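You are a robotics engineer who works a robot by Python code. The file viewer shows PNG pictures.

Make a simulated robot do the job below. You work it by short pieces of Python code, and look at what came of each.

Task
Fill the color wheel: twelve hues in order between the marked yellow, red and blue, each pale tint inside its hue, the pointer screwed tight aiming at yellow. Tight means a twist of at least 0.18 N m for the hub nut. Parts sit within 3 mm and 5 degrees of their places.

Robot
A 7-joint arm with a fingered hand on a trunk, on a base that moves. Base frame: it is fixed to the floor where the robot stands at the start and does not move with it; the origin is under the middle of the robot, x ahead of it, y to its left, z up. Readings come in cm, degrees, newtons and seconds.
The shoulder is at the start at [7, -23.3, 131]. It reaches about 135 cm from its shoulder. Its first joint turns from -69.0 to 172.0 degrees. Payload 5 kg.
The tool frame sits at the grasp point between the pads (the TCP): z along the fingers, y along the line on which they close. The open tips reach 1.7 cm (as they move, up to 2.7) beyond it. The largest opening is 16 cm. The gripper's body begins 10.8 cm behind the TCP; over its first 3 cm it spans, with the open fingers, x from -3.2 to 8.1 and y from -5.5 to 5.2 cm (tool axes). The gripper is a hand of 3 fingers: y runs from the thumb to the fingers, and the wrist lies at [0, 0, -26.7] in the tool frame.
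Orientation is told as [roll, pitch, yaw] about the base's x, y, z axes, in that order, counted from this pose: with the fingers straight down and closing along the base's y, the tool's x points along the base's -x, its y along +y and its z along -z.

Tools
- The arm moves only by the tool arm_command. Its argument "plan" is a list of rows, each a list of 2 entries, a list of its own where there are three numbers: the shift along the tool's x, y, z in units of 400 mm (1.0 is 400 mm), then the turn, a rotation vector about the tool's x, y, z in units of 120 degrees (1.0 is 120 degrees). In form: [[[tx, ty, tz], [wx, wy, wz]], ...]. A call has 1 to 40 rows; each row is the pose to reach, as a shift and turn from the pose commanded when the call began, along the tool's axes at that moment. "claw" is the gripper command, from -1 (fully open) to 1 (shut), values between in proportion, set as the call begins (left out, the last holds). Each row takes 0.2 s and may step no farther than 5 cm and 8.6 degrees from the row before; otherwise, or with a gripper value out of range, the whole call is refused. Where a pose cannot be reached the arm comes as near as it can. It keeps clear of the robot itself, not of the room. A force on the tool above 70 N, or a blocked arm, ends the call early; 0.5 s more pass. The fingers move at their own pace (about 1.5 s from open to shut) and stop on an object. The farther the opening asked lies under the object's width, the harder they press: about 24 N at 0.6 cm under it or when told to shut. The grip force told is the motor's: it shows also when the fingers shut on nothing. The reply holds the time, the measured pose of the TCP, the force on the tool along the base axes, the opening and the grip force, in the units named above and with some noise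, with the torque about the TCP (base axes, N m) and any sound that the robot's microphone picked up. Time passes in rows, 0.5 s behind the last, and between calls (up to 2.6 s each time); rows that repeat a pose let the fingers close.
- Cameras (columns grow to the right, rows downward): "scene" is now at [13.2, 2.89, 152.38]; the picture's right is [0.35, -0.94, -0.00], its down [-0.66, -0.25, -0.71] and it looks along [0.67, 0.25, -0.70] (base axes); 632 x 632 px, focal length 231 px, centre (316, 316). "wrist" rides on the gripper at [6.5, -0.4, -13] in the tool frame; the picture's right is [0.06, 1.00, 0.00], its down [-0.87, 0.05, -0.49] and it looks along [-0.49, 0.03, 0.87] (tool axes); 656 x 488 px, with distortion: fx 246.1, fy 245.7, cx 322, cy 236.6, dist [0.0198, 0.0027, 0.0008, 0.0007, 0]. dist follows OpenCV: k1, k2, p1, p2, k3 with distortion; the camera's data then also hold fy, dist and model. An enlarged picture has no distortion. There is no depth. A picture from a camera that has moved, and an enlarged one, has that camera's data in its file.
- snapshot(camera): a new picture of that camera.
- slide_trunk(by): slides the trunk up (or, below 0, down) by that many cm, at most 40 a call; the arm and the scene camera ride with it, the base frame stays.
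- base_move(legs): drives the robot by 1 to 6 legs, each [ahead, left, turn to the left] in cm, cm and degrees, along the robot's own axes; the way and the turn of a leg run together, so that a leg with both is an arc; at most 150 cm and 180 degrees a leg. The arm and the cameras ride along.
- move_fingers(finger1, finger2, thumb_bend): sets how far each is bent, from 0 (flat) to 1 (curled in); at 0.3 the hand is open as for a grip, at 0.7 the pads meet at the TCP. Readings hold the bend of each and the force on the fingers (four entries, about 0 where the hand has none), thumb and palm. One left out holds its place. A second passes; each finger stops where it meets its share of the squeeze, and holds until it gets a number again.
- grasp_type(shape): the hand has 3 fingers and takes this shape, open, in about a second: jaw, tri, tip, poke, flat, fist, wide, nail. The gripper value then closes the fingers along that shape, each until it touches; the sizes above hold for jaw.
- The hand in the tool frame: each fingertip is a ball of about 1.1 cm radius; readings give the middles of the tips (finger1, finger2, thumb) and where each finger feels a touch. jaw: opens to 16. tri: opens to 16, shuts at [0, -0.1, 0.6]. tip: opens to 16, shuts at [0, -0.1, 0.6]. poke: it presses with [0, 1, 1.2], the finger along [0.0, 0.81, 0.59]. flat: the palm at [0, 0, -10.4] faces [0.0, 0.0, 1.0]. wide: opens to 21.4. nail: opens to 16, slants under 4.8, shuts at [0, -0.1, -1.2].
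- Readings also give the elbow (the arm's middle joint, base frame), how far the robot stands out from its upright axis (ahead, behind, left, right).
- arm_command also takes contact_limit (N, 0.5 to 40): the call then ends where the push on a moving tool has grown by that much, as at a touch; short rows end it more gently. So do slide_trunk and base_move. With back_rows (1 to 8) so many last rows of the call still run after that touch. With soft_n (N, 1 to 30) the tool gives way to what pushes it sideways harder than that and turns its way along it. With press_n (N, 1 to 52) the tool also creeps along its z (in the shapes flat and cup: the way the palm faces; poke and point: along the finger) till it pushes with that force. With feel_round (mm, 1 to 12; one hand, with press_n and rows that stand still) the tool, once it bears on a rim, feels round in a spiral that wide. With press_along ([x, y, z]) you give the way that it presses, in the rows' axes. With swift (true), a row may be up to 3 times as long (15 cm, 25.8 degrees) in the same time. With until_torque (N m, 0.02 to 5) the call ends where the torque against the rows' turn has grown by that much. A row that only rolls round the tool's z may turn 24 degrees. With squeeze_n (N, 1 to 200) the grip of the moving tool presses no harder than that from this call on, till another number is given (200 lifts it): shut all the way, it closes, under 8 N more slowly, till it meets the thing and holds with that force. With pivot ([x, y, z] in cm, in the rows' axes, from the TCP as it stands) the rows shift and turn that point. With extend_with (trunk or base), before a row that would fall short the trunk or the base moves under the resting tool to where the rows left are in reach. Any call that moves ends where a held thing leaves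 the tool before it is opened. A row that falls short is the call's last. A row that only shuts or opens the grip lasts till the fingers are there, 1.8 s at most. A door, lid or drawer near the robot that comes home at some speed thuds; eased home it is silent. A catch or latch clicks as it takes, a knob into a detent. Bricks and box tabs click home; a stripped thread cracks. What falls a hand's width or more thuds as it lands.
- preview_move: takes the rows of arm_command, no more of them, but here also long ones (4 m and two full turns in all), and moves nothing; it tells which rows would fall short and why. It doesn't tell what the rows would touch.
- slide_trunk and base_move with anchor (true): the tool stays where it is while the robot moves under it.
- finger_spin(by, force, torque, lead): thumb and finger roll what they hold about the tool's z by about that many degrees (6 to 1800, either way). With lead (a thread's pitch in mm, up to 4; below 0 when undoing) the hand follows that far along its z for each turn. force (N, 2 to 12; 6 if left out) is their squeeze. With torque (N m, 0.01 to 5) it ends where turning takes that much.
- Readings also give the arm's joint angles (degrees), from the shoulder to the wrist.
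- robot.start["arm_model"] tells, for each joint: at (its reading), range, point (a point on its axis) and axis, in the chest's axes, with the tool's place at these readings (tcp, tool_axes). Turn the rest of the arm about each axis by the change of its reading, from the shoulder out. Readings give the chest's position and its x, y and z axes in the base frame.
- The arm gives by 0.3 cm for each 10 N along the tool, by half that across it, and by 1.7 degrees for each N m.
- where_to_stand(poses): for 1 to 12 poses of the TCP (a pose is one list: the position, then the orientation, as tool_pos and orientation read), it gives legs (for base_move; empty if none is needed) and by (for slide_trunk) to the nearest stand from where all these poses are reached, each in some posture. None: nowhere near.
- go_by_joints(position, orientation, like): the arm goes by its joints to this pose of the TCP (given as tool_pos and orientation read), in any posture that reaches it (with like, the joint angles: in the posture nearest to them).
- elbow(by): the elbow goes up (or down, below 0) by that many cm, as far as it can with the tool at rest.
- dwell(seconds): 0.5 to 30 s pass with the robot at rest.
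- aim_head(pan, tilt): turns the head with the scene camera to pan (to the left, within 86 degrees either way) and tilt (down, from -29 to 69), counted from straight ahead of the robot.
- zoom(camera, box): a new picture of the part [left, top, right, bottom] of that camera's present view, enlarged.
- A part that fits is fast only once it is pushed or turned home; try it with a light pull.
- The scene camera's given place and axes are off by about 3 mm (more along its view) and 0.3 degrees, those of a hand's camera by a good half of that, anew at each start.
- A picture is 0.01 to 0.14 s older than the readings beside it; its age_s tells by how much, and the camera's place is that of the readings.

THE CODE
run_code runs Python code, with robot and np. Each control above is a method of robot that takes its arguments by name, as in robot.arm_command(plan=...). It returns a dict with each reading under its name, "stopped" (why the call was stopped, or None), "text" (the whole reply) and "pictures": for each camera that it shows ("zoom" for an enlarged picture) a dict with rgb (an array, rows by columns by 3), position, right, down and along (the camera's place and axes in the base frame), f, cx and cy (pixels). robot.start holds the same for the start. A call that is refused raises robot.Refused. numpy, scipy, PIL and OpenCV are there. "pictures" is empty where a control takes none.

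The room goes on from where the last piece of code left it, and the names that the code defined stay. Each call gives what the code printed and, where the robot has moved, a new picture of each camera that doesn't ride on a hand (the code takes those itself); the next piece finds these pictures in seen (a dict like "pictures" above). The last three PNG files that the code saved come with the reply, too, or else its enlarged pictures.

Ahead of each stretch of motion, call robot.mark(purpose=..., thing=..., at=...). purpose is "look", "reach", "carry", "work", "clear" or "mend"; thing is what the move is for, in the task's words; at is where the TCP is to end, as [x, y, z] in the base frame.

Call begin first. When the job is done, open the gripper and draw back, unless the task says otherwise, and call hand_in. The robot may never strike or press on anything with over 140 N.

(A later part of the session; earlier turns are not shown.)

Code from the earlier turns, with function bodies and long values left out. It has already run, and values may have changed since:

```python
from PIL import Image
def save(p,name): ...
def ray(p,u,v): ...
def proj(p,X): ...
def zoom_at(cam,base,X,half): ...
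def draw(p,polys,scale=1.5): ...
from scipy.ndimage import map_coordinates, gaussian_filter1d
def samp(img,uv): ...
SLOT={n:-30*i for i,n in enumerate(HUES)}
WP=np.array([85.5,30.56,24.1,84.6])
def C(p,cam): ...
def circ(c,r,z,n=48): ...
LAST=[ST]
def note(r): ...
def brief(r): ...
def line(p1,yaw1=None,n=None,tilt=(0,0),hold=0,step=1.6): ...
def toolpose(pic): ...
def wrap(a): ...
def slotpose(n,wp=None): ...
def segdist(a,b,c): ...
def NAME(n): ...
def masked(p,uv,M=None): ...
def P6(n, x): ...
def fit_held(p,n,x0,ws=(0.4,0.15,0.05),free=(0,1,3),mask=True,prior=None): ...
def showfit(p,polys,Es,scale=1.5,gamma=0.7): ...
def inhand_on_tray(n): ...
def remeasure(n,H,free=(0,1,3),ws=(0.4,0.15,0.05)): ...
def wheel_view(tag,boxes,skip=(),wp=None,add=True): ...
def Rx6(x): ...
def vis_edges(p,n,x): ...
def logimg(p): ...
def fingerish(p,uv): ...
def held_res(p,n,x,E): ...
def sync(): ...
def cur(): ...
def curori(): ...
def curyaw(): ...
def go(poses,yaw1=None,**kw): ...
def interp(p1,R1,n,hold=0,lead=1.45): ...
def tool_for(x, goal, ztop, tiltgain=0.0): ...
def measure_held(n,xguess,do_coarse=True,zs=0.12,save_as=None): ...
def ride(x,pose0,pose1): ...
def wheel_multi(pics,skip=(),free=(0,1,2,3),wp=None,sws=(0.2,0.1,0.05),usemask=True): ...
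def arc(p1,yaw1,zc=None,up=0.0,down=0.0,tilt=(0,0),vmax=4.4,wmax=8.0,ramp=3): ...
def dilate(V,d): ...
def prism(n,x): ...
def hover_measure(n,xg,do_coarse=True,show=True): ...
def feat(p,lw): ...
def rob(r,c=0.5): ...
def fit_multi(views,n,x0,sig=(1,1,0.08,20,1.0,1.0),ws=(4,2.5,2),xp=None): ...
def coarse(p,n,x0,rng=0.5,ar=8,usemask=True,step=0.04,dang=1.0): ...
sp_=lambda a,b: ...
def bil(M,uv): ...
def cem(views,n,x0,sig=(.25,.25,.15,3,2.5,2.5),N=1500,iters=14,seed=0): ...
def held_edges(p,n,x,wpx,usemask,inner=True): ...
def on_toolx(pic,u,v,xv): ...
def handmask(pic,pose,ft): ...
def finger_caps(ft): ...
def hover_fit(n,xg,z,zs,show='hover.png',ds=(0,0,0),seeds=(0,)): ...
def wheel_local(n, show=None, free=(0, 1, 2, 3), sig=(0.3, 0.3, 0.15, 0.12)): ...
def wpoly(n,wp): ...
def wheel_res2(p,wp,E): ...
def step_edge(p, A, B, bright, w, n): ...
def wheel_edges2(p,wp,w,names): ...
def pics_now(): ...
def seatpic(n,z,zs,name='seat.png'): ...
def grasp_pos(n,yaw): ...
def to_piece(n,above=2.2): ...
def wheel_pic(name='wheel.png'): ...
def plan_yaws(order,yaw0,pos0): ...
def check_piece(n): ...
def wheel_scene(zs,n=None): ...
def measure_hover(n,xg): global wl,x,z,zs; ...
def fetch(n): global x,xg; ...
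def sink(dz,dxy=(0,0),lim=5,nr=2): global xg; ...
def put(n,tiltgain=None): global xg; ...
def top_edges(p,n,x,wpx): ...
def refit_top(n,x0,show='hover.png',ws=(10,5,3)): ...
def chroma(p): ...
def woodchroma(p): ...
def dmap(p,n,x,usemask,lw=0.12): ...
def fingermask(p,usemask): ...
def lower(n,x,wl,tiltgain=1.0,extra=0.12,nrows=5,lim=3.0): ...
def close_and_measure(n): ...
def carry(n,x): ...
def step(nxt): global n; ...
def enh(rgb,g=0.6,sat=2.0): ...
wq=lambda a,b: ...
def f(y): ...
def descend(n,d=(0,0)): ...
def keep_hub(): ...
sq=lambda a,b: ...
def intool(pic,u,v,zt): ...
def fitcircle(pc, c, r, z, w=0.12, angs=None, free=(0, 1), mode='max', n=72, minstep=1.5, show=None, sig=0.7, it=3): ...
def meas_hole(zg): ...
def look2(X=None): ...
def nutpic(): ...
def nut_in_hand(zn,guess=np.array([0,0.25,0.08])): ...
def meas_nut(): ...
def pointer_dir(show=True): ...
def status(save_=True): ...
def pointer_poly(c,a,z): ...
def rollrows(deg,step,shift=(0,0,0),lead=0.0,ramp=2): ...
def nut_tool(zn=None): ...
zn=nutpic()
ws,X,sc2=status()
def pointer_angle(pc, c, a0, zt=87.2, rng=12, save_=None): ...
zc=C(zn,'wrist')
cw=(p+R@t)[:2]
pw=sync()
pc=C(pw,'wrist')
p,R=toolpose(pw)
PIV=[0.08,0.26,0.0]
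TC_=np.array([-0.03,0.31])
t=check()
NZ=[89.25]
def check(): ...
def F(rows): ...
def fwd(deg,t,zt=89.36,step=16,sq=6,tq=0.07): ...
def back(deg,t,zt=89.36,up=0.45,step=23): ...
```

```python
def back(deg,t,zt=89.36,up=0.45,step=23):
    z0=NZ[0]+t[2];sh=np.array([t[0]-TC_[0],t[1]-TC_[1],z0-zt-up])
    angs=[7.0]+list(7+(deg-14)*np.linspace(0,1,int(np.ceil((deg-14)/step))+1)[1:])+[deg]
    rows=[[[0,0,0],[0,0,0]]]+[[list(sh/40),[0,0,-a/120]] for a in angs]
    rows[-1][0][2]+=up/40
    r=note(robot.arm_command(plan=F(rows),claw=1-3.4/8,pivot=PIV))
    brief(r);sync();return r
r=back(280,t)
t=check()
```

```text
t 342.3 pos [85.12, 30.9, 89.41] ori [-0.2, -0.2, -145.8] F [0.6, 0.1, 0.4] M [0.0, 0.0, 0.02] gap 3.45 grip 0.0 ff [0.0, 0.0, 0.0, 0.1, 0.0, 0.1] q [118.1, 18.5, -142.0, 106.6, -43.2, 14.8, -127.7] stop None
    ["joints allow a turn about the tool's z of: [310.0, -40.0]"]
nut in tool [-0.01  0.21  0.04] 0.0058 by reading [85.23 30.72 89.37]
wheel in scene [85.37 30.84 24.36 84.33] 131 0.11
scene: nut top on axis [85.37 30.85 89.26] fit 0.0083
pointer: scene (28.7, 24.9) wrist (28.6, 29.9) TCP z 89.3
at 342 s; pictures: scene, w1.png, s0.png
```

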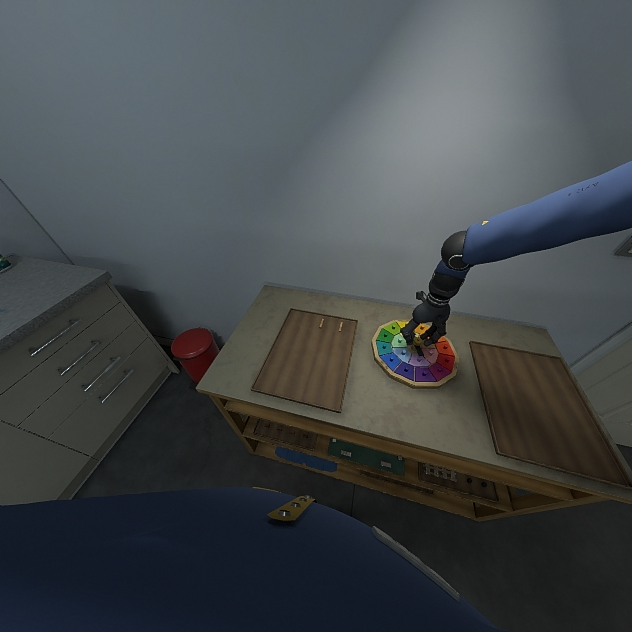

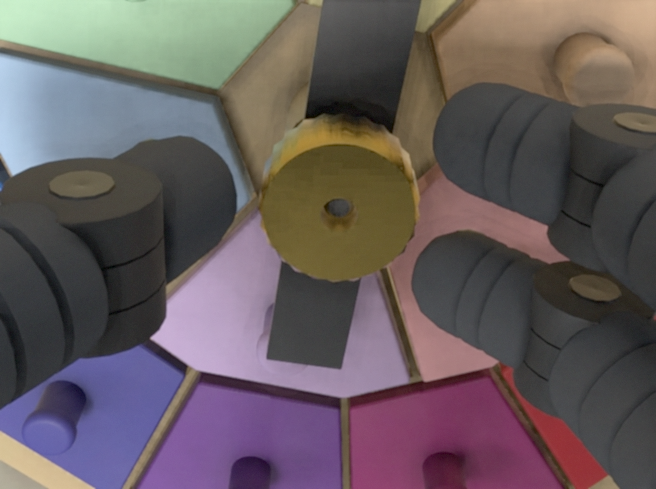

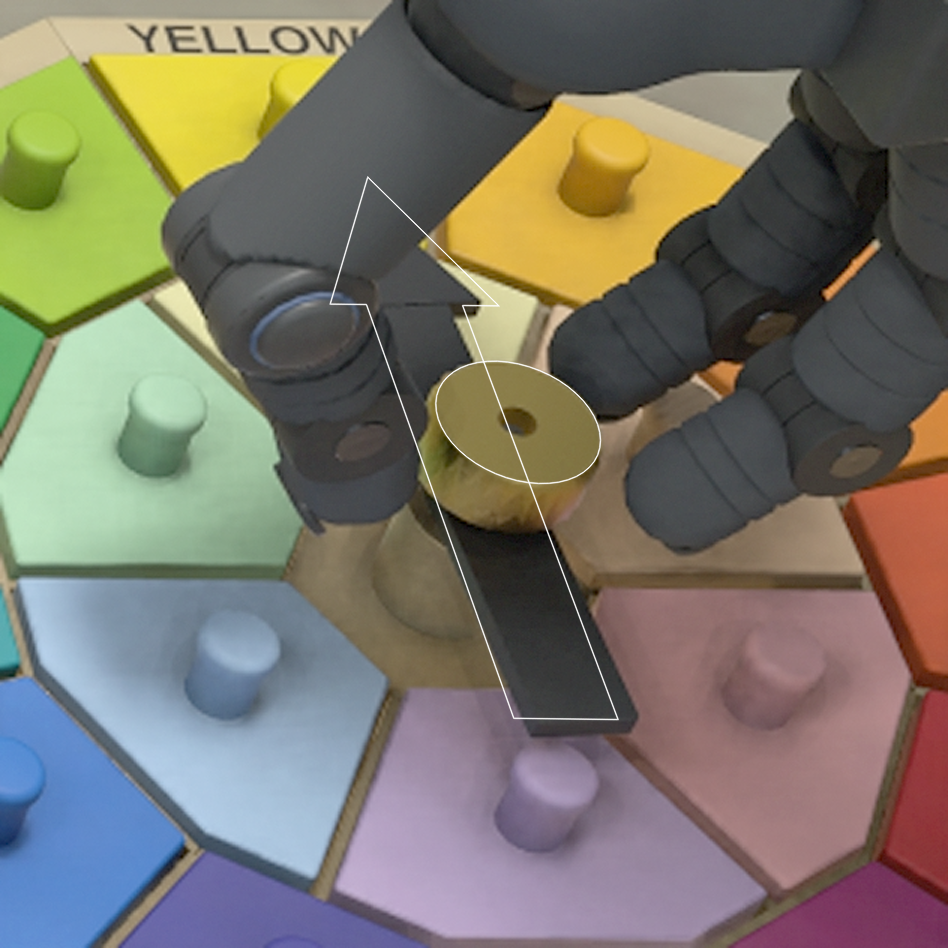

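```python
robot.mark(purpose='mend',thing='pointer',at=[85.2,30.9,88.2])
sh=np.array([t[0]-TC_[0],t[1]-TC_[1],1.1])
rows=[[list(sh*f_/40),[0,0,a/120]] for f_,a in zip((0.15,0.5,0.85,1,1),(3,10,18,26,30))]
r=note(robot.arm_command(plan=F(rows),claw=1-5.0/8,pivot=PIV));brief(r);print(r['fingertips']);sync()
def nut_tool2(zn,gz):
    zc=C(zn,'wrist');p,R=toolpose(zn);best=None
    for gx in (-0.3,0,0.3):
      for gy in (0.0,0.3):
        for dz in (-0.15,0.15):
            g=p+R@np.array([gx,gy,gz+dz])
            try: xn,pn,m=fitcircle(zc,g,1.4,g[2],w=0.12,free=(0,1,2),minstep=0.8,it=3,n=36)
            except Exception: continue
            t=R.T@(xn[:3]-p)
            if abs(t[2]-gz)<0.5 and (best is None or m<best[1]): best=(t,m)
    return best[0]
def nudge_state():
    zn=nutpic();t=nut_tool2(zn,-1.05);ws,X,sc2=status()
    zc=C(zn,'wrist');p,R=toolpose(zn)
    a_s=pointer_angle(sc2,ws[:2],25);a_w=pointer_angle(zc,(p+R@t)[:2],25,87.2+(p+R@t)[2]-NZ[0])
    b=R@(np.array(LAST[0]['fingertips'][1])-t);a=np.radians(a_w[0]);d=np.array([np.cos(a),np.sin(a)])
    al=b[:2]@d;la=b[:2]@np.array([d[1],-d[0]]);h=NZ[0]+b[2]-87.2;need=0.9+np.sqrt(1.1**2-max(h,0)**2);rad=np.hypot(al,la)
    print('nut',t,'pointer',a_s,a_w,'finger2 along',round(al,2),'lat',round(la,2),'above top',round(h,2),'free roll',round(np.degrees(np.arcsin(la/rad)-np.arcsin(need/rad)),1))
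    return t,zn
t,zn=nudge_state()
```

```text
t 344.3 pos [85.06, 31.13, 88.18] ori [0.1, -0.3, -175.4] F [0.4, -0.1, -0.5] M [-0.02, -0.01, 0.03] gap 5.02 grip 0.0 ff [0.1, 0.0, 0.0, 0.0, 0.1, 0.0] q [109.2, 25.0, -128.3, 105.0, -57.2, 9.4, -103.1] stop None
    ["joints allow a turn about the tool's z of: [280.0, -70.0]"]
[[1.45, 3.55, 0.64], [-1.52, 3.47, 0.63], [-0.02, -3.65, 0.5]]
wheel in scene [85.36 30.84 24.37 84.33] 127 0.07
scene: nut top on axis [85.36 30.86 89.25] fit 0.008
nut [ 0.07  0.48 -1.04] pointer (28.7, 23.5) (28.4, 30.1) finger2 along -2.66 lat 2.09 above top 0.39 free roll 3.5
at 344 s; pictures: scene, w1.png, s0.png
```

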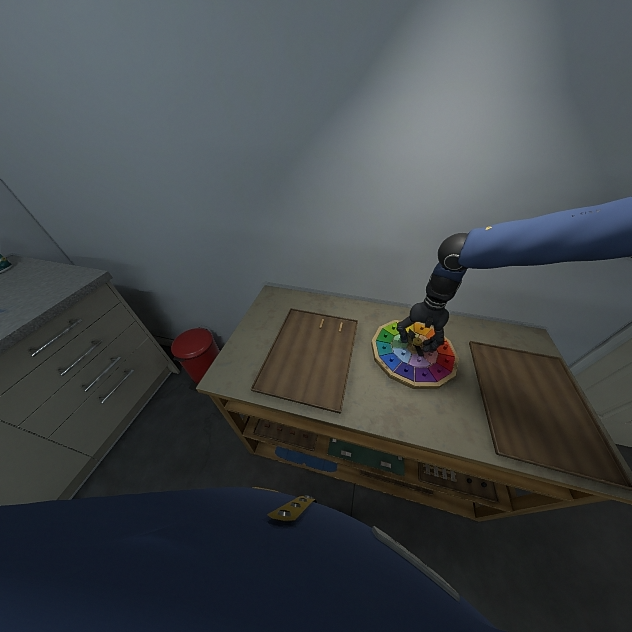

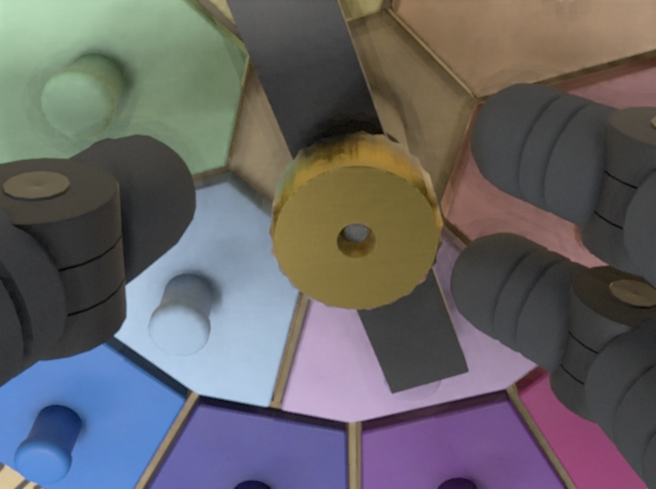

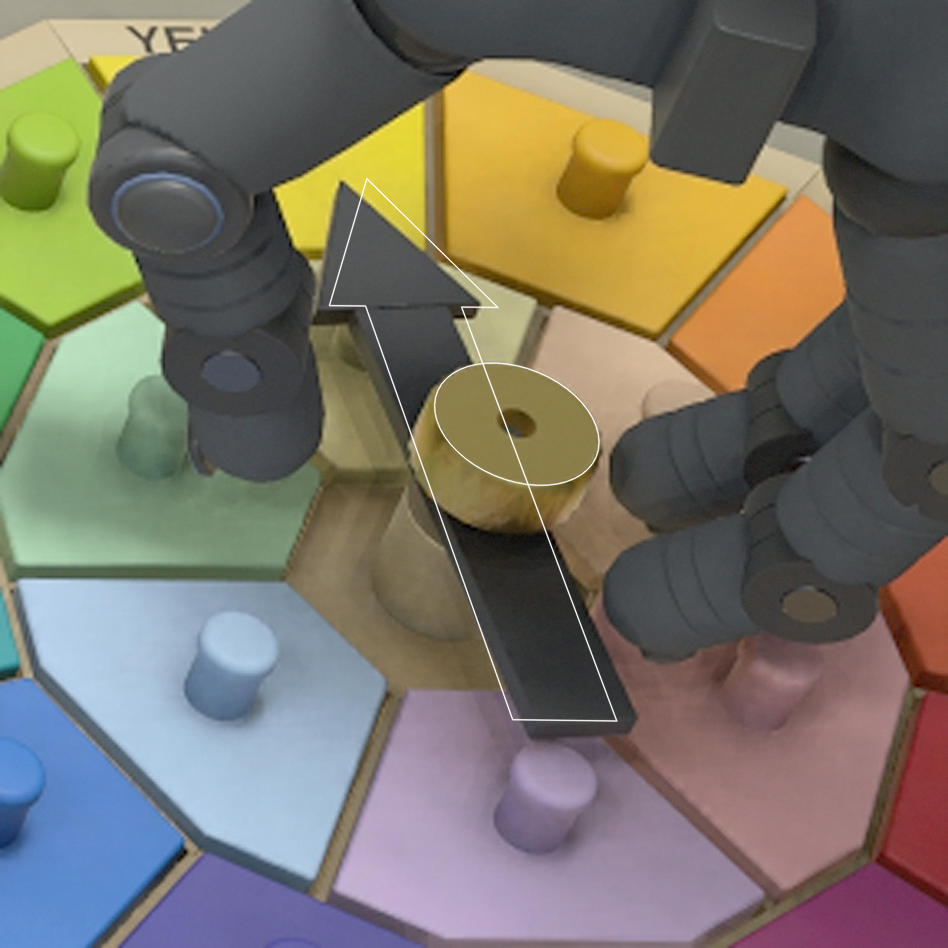

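```python
pv=[float(t[0]+0.11),float(t[1]-0.05),0.0]
r=note(robot.arm_command(plan=F([[[0,0,0],[0,0,a/120]] for a in (2.5,4.8,6.5,7.5)]),pivot=pv));brief(r);sync()
t,zn=nudge_state()
```

```text
t 345.4 pos [85.24, 31.19, 88.15] ori [-0.2, -0.5, 177.0] F [0.3, 0.3, 0.5] M [-0.02, -0.03, 0.0] gap 5.02 grip 0.0 ff [0.0, 0.1, 0.1, 0.1, 0.0, 0.0] q [108.4, 25.6, -127.1, 104.7, -58.1, 9.3, -96.0] stop None
    ["joints allow a turn about the tool's z of: [270.0, -80.0]"]
wheel in scene [85.36 30.84 24.38 84.33] 124 0.07
scene: nut top on axis [85.36 30.85 89.26] fit 0.0065
nut [ 0.01 -0.02 -0.77] pointer (26.7, 25.6) (32.1, 10.4) finger2 along -3.27 lat 1.97 above top 0.66 free roll 3.2
at 345 s; pictures: scene, w1.png, s0.png
```

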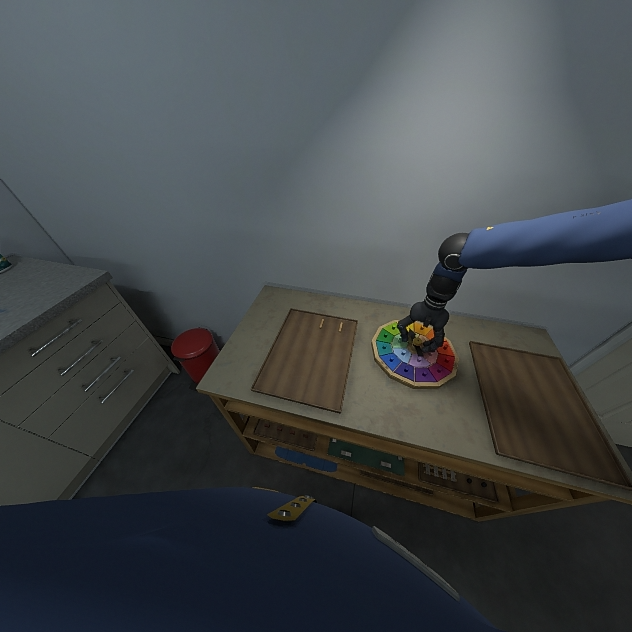

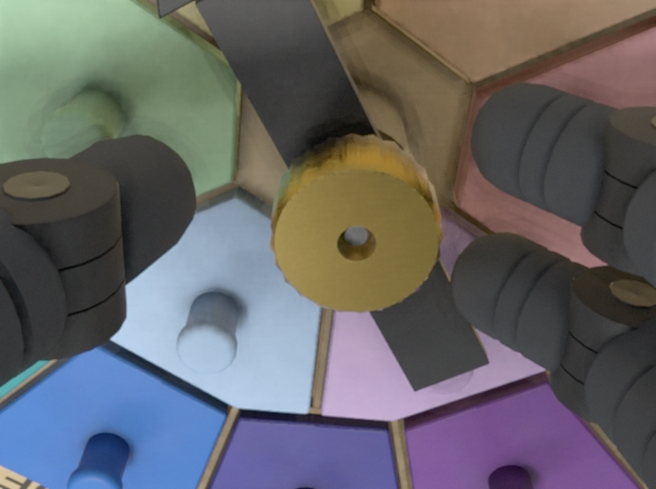

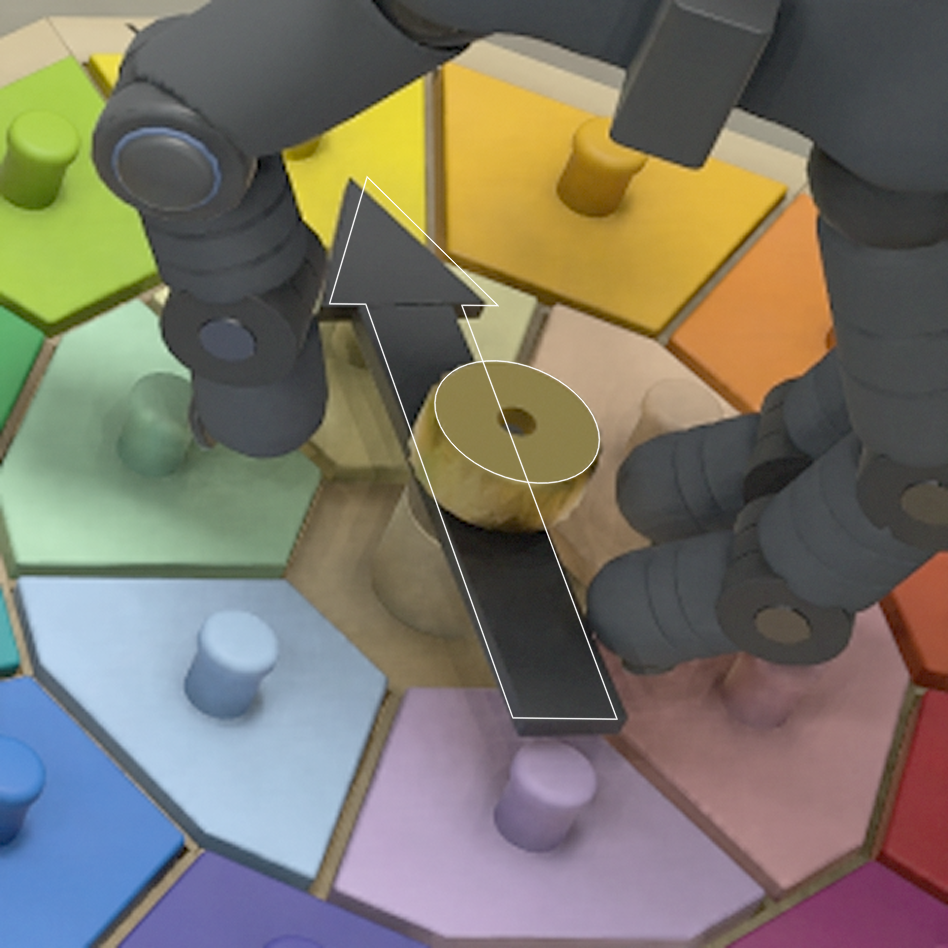

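```python
r=note(robot.arm_command(plan=F([[[0,0,0],[0,0,a/120]] for a in (0.8,1.5)]),pivot=[0.13,0.43,0.0]));brief(r);sync()
ws,X,sc2=status();print(pointer_angle(sc2,ws[:2],25))
zn=nutpic();zc=C(zn,'wrist');p,R=toolpose(zn);g=p+R@np.array([0.02,0.49,-1.05])
xn,pn,m=fitcircle(zc,g,1.4,g[2],w=0.12,free=(0,1,2),minstep=0.8,it=3);t=R.T@(xn[:3]-p);print(t,m,pointer_angle(zc,xn[:2],25,87.2+xn[2]-NZ[0]))
```

```text
t 346.0 pos [85.27, 31.16, 88.2] ori [0.0, -0.3, 175.5] F [-1.0, 0.4, -0.2] M [0.01, -0.02, 0.0] gap 5.02 grip 0.0 ff [0.1, 0.1, 0.0, 0.1, 0.0, 0.1] q [108.4, 25.5, -127.0, 104.6, -58.5, 9.1, -94.6] stop None
    ["joints allow a turn about the tool's z of: [270.0, -80.0]"]
wheel in scene [85.35 30.84 24.38 84.33] 124 0.08
scene: nut top on axis [85.36 30.85 89.25] fit 0.007
(26.2, 27.0)
[ 0.02  0.47 -1.05] 0.005489362231275496 (26.3, 18.5)
at 346 s; pictures: scene, s0.png, w1.png
```

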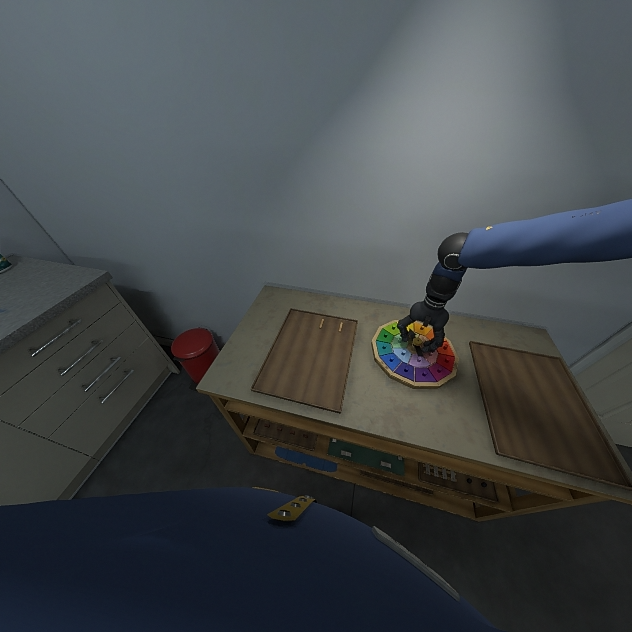

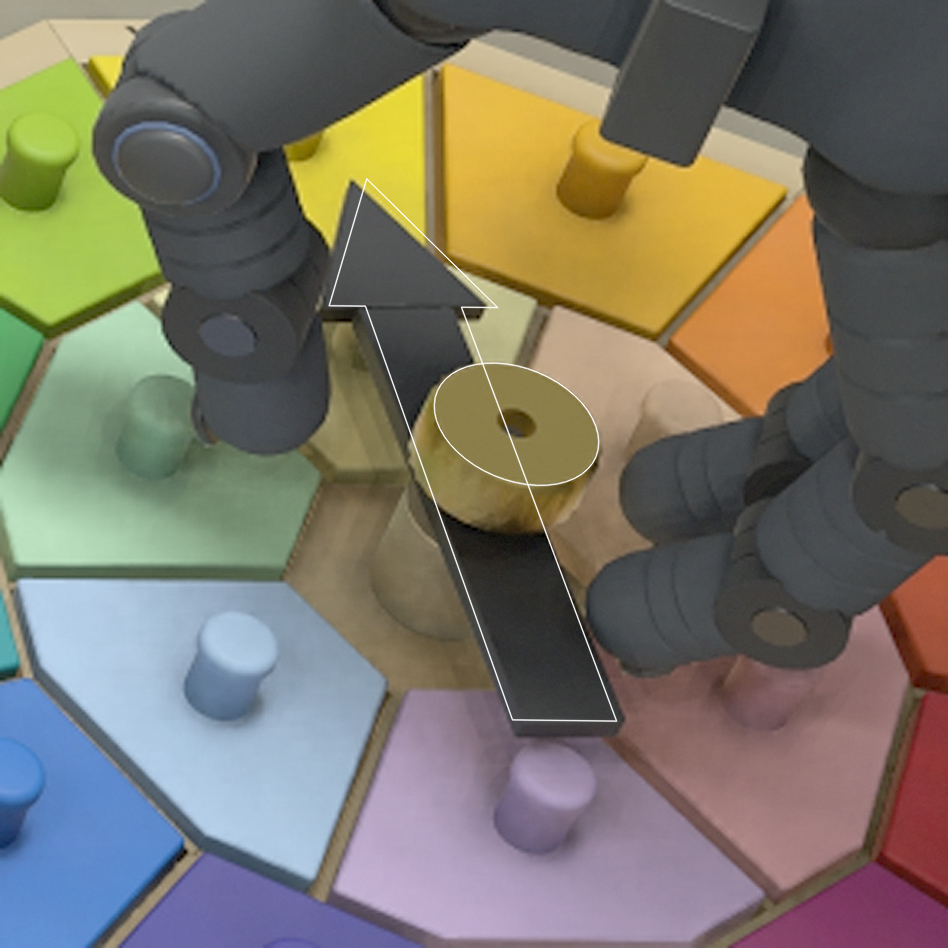

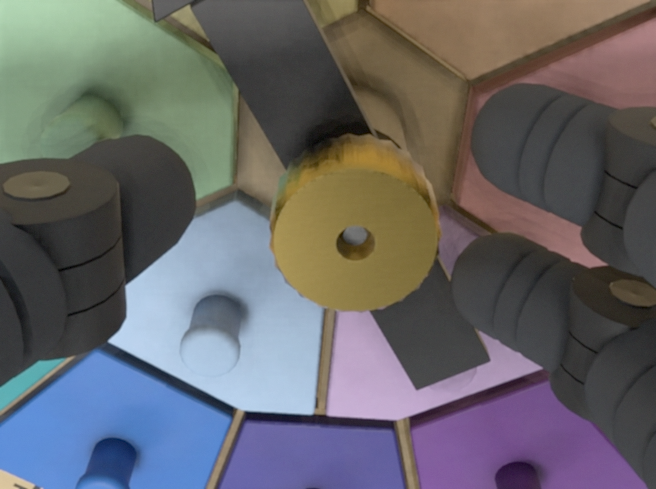

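```python
robot.mark(purpose='work',thing='hub nut',at=[85.2,30.7,89.35])
sh=np.array([t[0]-TC_[0],t[1]-TC_[1],NZ[0]+t[2]-89.38])
rows=[[list(sh*f_/40),[0,0,-a/120]] for f_,a in zip((0.1,0.35,0.65,0.9,1,1),(5,13,21,29,37,50))]
r=note(robot.arm_command(plan=F(rows),pivot=PIV));brief(r);sync()
t=check()
r=fwd(295,t,step=14)
t=check()
```

```text
t 347.7 pos [85.06, 30.8, 89.44] ori [-0.3, 0.0, -134.3] F [0.5, -0.4, -0.3] M [0.0, 0.0, 0.02] gap 5.02 grip 0.0 ff [0.0, 0.1, 0.0, 0.0, 0.0, 0.0] q [110.7, 25.4, -128.9, 105.7, -56.7, 10.3, -144.1] stop None
    ["joints allow a turn about the tool's z of: [320.0, -30.0]"]
nut in tool [-0.2  -0.03  0.04] 0.0058 by reading [84.9  30.67 89.4 ]
wheel in scene [85.36 30.84 24.37 84.33] 134 0.08
scene: nut top on axis [85.36 30.86 89.26] fit 0.009
pointer: scene (26.2, 28.0) wrist (28.9, 20.5) TCP z 89.29
t 353.0 pos [84.67, 30.47, 89.37] ori [-0.5, 0.0, -69.8] F [-3.7, -4.1, 1.6] M [0.02, 0.01, 0.04] gap 2.11 grip 6.1 ff [1.3, 0.8, 0.1, 0.0, 6.9, 0.1] q [101.0, 30.4, -113.9, 104.7, -70.4, 4.7, 147.4] stop None
    ['touch: [[1.21, 1.47, 0.6], [-0.62, 1.09, 0.66], [0.4, -1.25, 0.43]]', "joints allow a turn about the tool's z of: [20.0, -330.0]"]
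nut in tool [-0.18 -0.12  0.16] 0.0094 by reading [84.61 30.26 89.22]
wheel in scene [85.3  30.71 23.55 84.33] 31 0.06
scene: nut top on axis [85.3  30.73 88.9 ] fit 0.0203
pointer: scene (16.7, 8.9) wrist (21.2, 3.6) TCP z 89.06
at 353 s; pictures: scene, w1.png, s0.png
```

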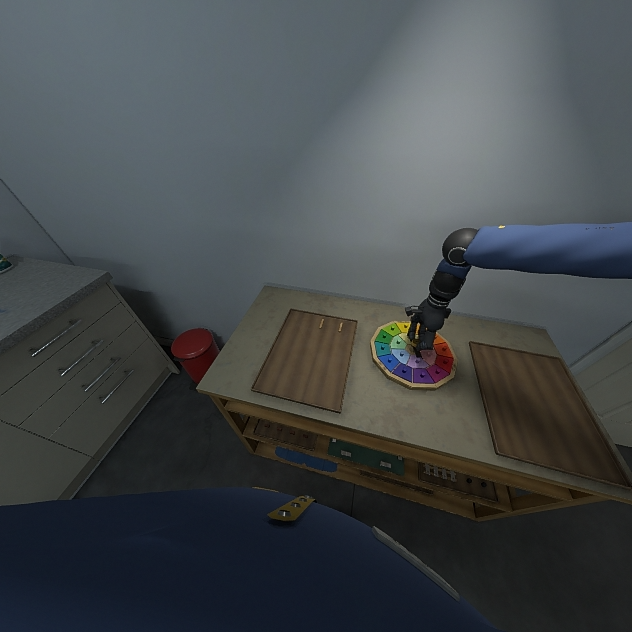

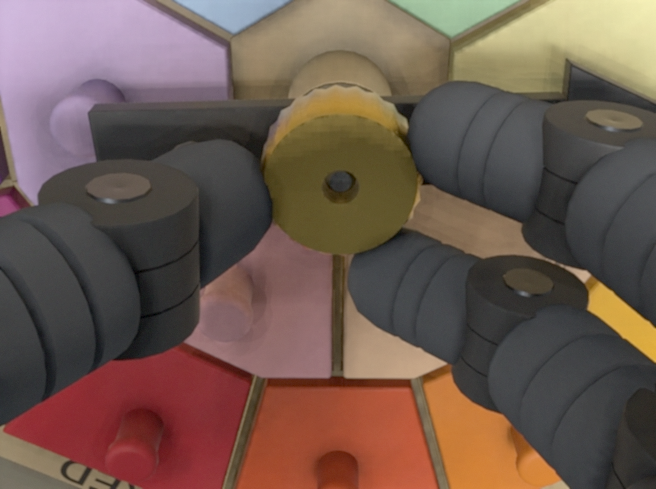

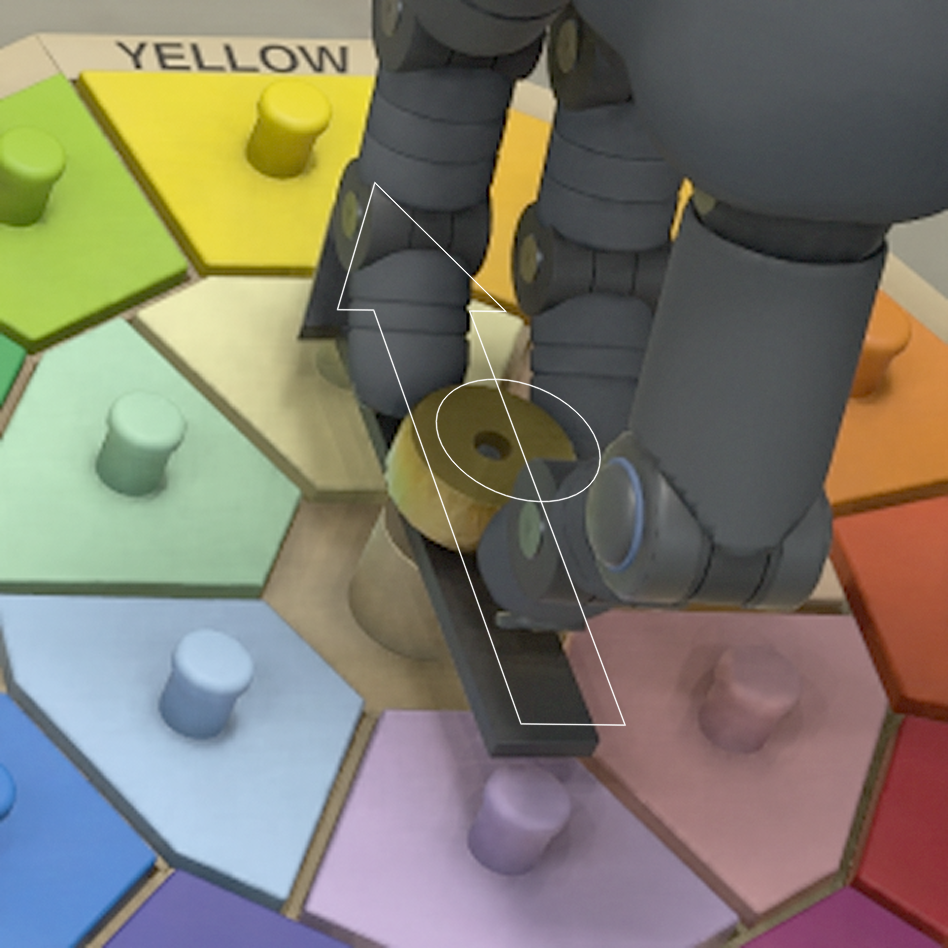

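```python
WP0=WP.copy()
ps=robot.snapshot(camera='scene')['pictures']['scene']
zs=zoom_at('scene',ps,np.r_[WP[:2],86],52.6)
sc=C(zs,'scene')
def wheel_refit(zs,guess):
    global WP
    WP[:3]=guess
    for k in range(3): WP[:3]=wheel_scene(zs)[:3]
    return WP
wheel_refit(zs,[84.85,31.2,23.7])
Image.fromarray(showfit(sc,[wpoly(m,WP) for m in list(SLOT)+['rim']],[],1.5)).save('s1.png')
def nut_fit(zn,gz=0.1,rz=0.35):
    zc=C(zn,'wrist');p,R=toolpose(zn);img=gaussian_filter1d(gaussian_filter1d(np.log(zc['rgb'].astype(float)+10),1,axis=0),1,axis=1)
    A=np.linspace(0,2*np.pi,48,endpoint=False);U=np.c_[np.cos(A),np.sin(A),0*A]
    def score(t):
        s=0
        for r_,w_ in ((1.4,1.0),(0.335,0.7)):
            a=samp(img,proj(zc,p+(t+U*(r_-0.035))@R.T));b=samp(img,proj(zc,p+(t+U*(r_+0.035))@R.T))
            s+=w_*np.mean(np.minimum(np.linalg.norm(a-b,axis=1),0.25))
        return s
    best=[]
    for z in np.arange(gz-rz,gz+rz+.01,0.175):
        for x in np.arange(-0.9,1.0,0.05):
            for y in np.arange(-0.4,1.0,0.05): best.append((score(np.array([x,y,z])),x,y,z))
    s,x,y,z=max(best);g=p+R@np.array([x,y,z])
    xn,pn,m=fitcircle(zc,g,1.4,g[2],w=0.06,free=(0,1,2),minstep=0.8,it=3)
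    t=R.T@(xn[:3]-p);print('nut in tool',t,'coarse',np.round([x,y,z],2),'score',round(s,3),'res',round(m,4))
    q=dict(zc);q['rgb']=np.clip(255*(zc['rgb']/255.*1.1)**0.65,0,255).astype(np.uint8)
    Image.fromarray(draw(q,[circ(xn,1.4,xn[2]),circ(xn,.335,xn[2])],1.0)).save('w1.png')
    return t
def status():
    ps=robot.snapshot(camera='scene')['pictures']['scene']
    zs=zoom_at('scene',ps,np.r_[WP[:2],86],52.6)
    for k in range(2): WP[:3]=wheel_scene(zs)[:3]
    ws=WP.copy();zs2=zoom_at('scene',ps,np.r_[WP[:2],88],24);sc2=C(zs2,'scene');best=None
    for z0 in (NZ[0]-0.1,NZ[0]):
        xh,ph,m=fitcircle(sc2,ws[:2],1.4,z0,w=0.12,free=(0,1),minstep=0.5)
        if best is None or m<best[2]: best=(xh,ph,m)
    xh=best[0];o,d=ray(sc2,*proj(sc2,xh[:3])[0]);tt=((ws[:2]-o[:2])@d[:2])/(d[:2]@d[:2]);X=o+tt*d
    print('scene: nut top on axis',X,'fit',round(best[2],4))
    q=dict(sc2);q['rgb']=np.clip(255*(sc2['rgb']/255.*1.2)**0.6,0,255).astype(np.uint8)
    Image.fromarray(draw(q,[circ(X,1.4,X[2])]+[pointer_poly(ws[:2],WP[2],87.2)],1.5)).save('s0.png')
    return ws,X,sc2
def check(gz=0.1):
    zn=nutpic();t=nut_fit(zn,gz);ws,X,sc2=status();NZ[0]=X[2]
    zc=C(zn,'wrist');p,R=toolpose(zn);a=pointer_angle(sc2,ws[:2],25)
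    print('pointer: scene',a,'rel',round(a[0]-WP[2],1),'wrist',pointer_angle(zc,(p+R@t)[:2],25,87.2+(p+R@t)[2]-X[2]),'TCP z',round(X[2]+t[2],2),'nut by wrist',p+R@t)
    return t
NZ[0]=89.2
t=check();print(WP-WP0)
```

```text
wheel in scene [84.69 31.16 23.6  84.33] 133 0.1
wheel in scene [84.69 31.16 23.6  84.33] 133 0.1
wheel in scene [84.69 31.16 23.6  84.33] 133 0.1
nut in tool [0.46 0.2  0.26] coarse [0.45 0.2  0.27] score 0.422 res 0.0033
wheel in scene [84.69 31.16 23.61 84.33] 133 0.08
wheel in scene [84.69 31.16 23.61 84.33] 133 0.08
scene: nut top on axis [84.69 31.16 89.2 ] fit 0.0063
pointer: scene (25.7, 23.5) rel 2.1 wrist (25.6, 7.9) TCP z 89.46 nut by wrist [84.73 31.12 89.18]
[-0.68  0.32 -0.7   0.  ]
at 353 s; pictures: s1.png, w1.png, s0.png
```

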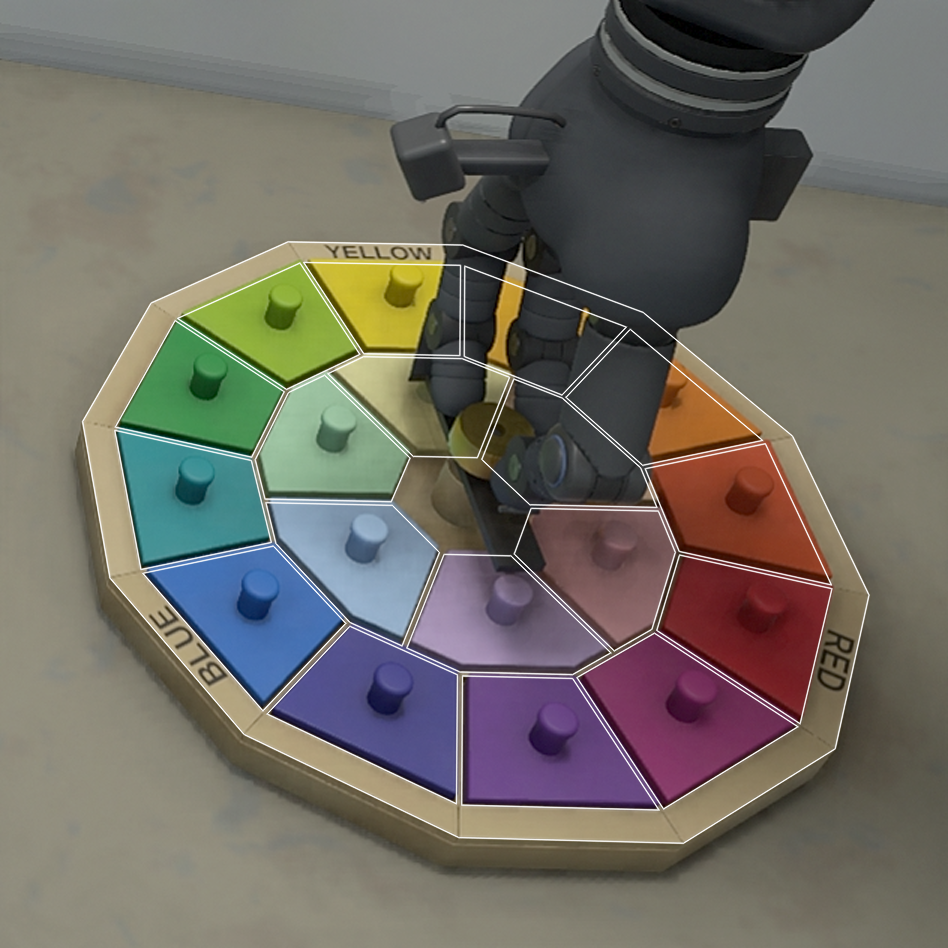

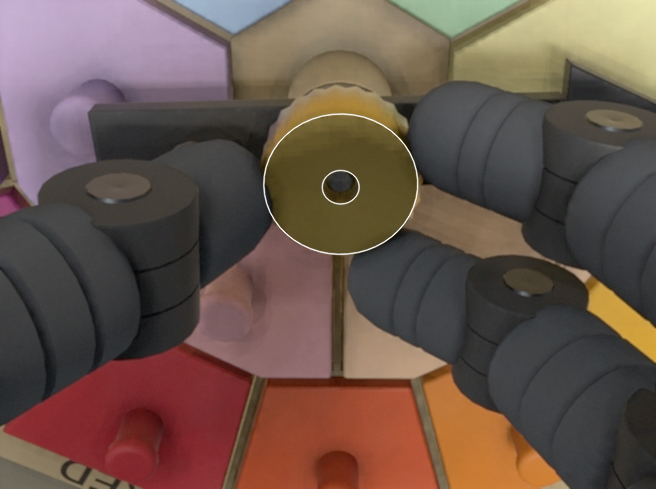

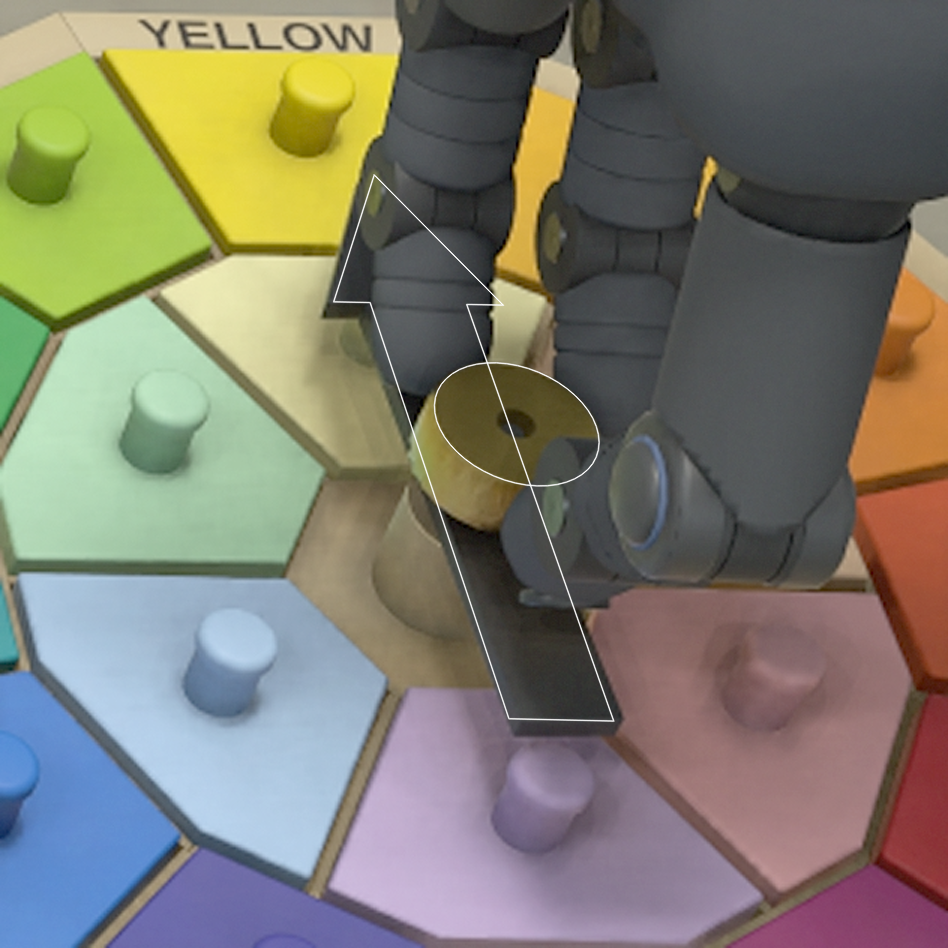

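```python
robot.mark(purpose='work',thing='hub nut',at=[84.55,31.2,89.3])
r=back(280,t,zt=89.3)
t=check()
```

```text
t 358.1 pos [84.32, 31.46, 89.03] ori [-0.3, -0.2, -149.6] F [0.2, 0.7, 1.0] M [-0.01, 0.0, -0.01] gap 3.56 grip 0.0 ff [0.1, 0.0, 0.0, 0.1, 0.0, 0.0] q [118.9, 17.1, -143.6, 107.6, -41.0, 14.6, -122.3] stop None
    ["joints allow a turn about the tool's z of: [300.0, -50.0]"]
nut in tool [-0.04  0.41 -0.  ] coarse [ 0.    0.4  -0.07] score 0.423 res 0.0051
wheel in scene [84.69 31.17 23.6  84.33] 129 0.1
wheel in scene [84.69 31.17 23.6  84.33] 129 0.1
scene: nut top on axis [84.69 31.18 89.2 ] fit 0.006
pointer: scene (25.8, 26.9) rel 2.2 wrist (25.6, 33.7) TCP z 89.2 nut by wrist [84.66 31.11 89.28]
at 358 s; pictures: scene, w1.png, s0.png
```

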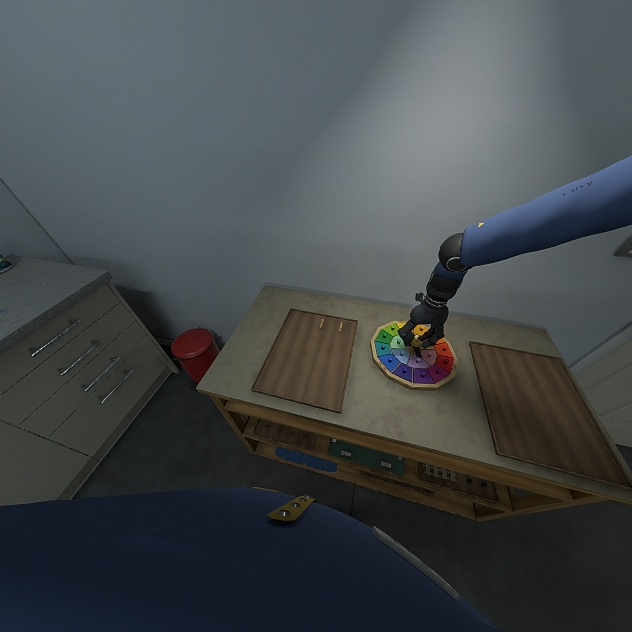

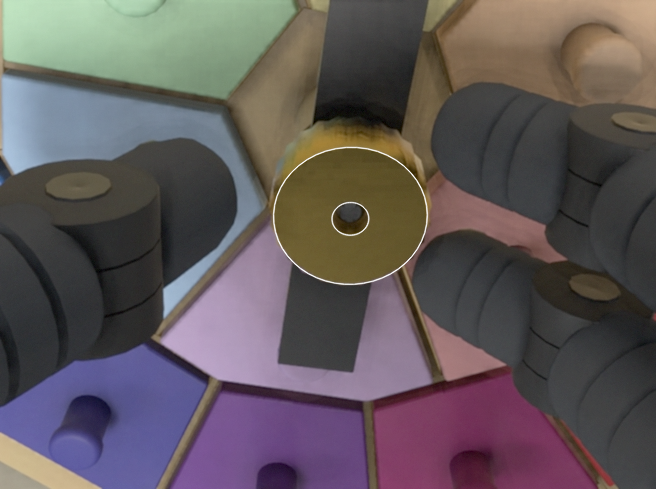

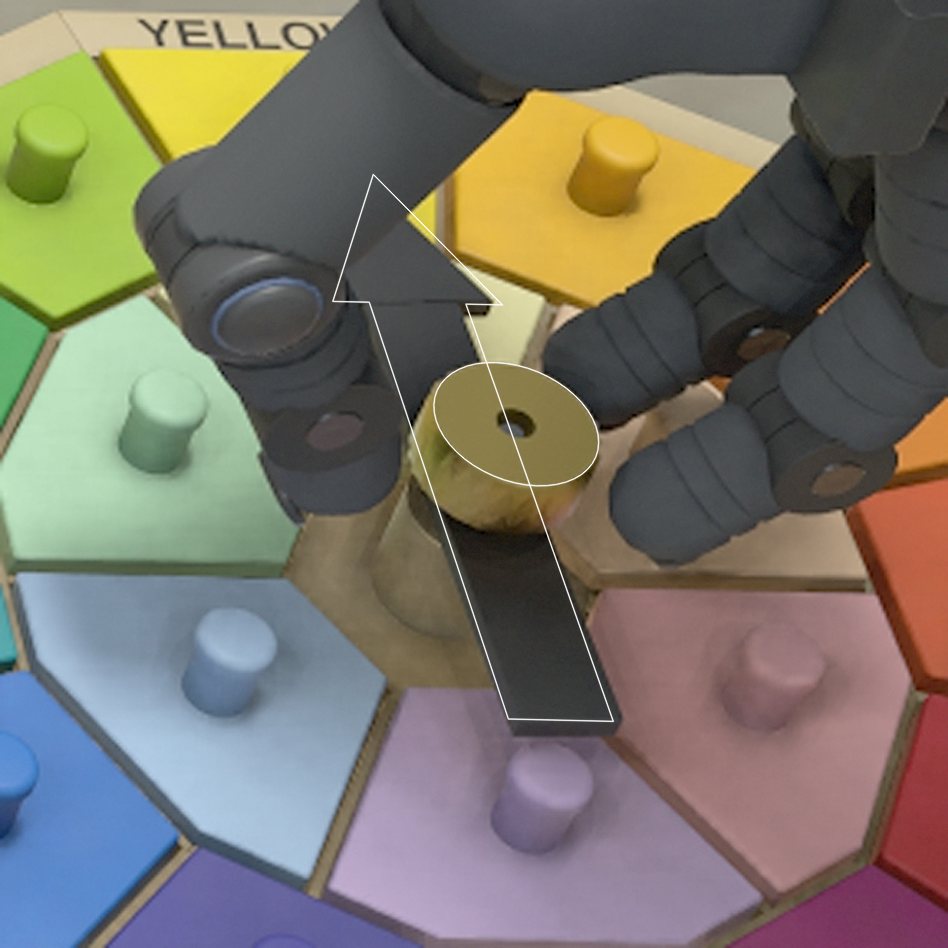

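```python
r=fwd(275,t,zt=89.3,step=14)
t=check()
```

```text
t 363.3 pos [84.44, 30.99, 89.24] ori [-0.2, 0.3, -64.8] F [0.3, -3.1, 2.0] M [0.0, 0.03, 0.03] gap 2.09 grip 5.6 ff [3.0, 3.2, 0.0, 0.0, 6.4, 0.1] q [101.6, 30.1, -114.5, 105.1, -69.5, 4.8, 143.2] stop None
    ['touch: [[1.03, 1.33, 0.63], [-0.85, 1.4, 0.62], [0.14, -1.27, 0.42]]', "joints allow a turn about the tool's z of: [30.0, -320.0]"]
nut in tool [-0.01  0.28  0.23] coarse [0.05 0.25 0.1 ] score 0.422 res 0.0019
wheel in scene [84.72 31.22 23.54 84.33] 131 0.11
wheel in scene [84.72 31.22 23.54 84.33] 131 0.11
scene: nut top on axis [84.72 31.22 89.13] fit 0.0086
pointer: scene (25.7, 25.2) rel 2.2 wrist (25.3, 10.7) TCP z 89.36 nut by wrist [84.72 31.11 89.1 ]
at 363 s; pictures: scene, w1.png, s0.png
```

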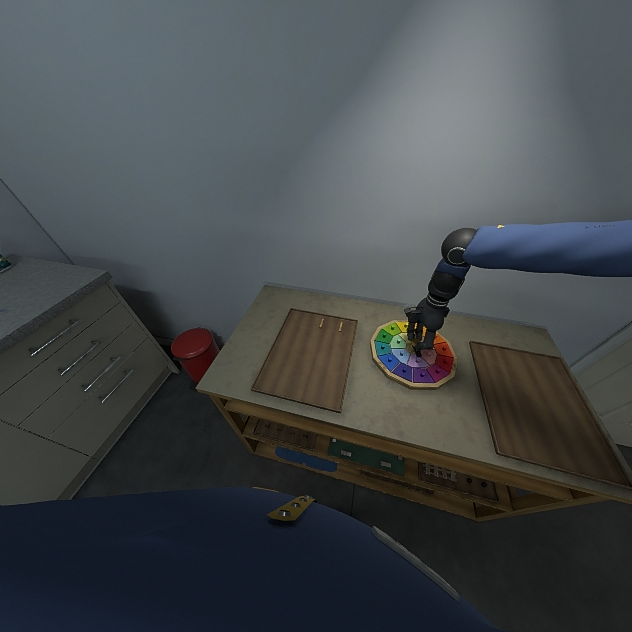

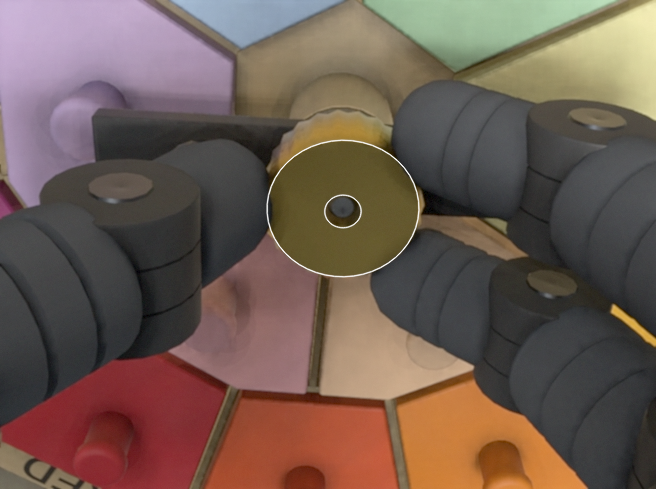

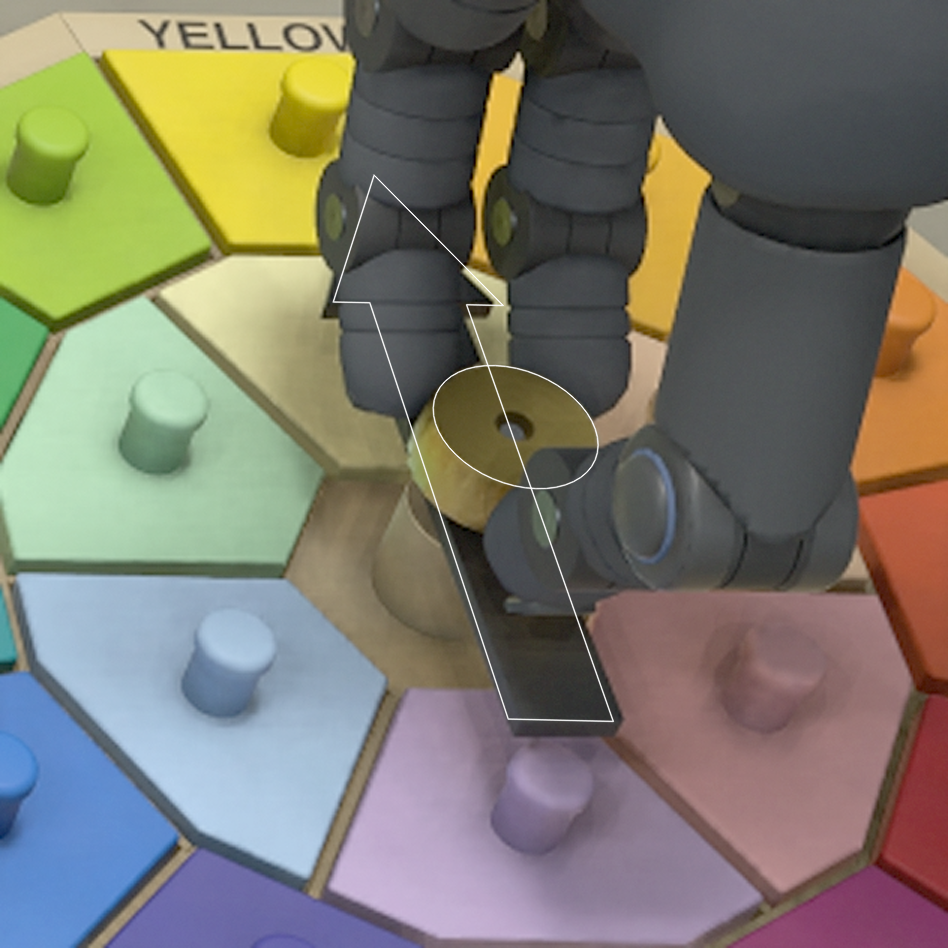

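```python
r=back(275,t,zt=89.3)
t=check()
```

```text
t 367.6 pos [84.54, 31.26, 89.11] ori [-0.4, -0.4, -149.6] F [-0.6, -0.1, 0.5] M [0.02, 0.03, 0.01] gap 3.41 grip 0.0 ff [0.0, 0.0, 0.1, 0.0, 0.1, 0.1] q [119.0, 16.9, -144.1, 107.3, -40.5, 15.1, -122.4] stop None
    ["joints allow a turn about the tool's z of: [300.0, -50.0]"]
nut in tool [-0.07  0.23  0.04] coarse [ 0.    0.2  -0.07] score 0.418 res 0.0053
wheel in scene [84.72 31.22 23.54 84.33] 130 0.1
wheel in scene [84.72 31.22 23.54 84.33] 130 0.1
scene: nut top on axis [84.72 31.23 89.13] fit 0.0086
pointer: scene (25.7, 26.6) rel 2.2 wrist (25.6, 33.8) TCP z 89.17 nut by wrist [84.77 31.05 89.12]
at 368 s; pictures: scene, w1.png, s0.png
```

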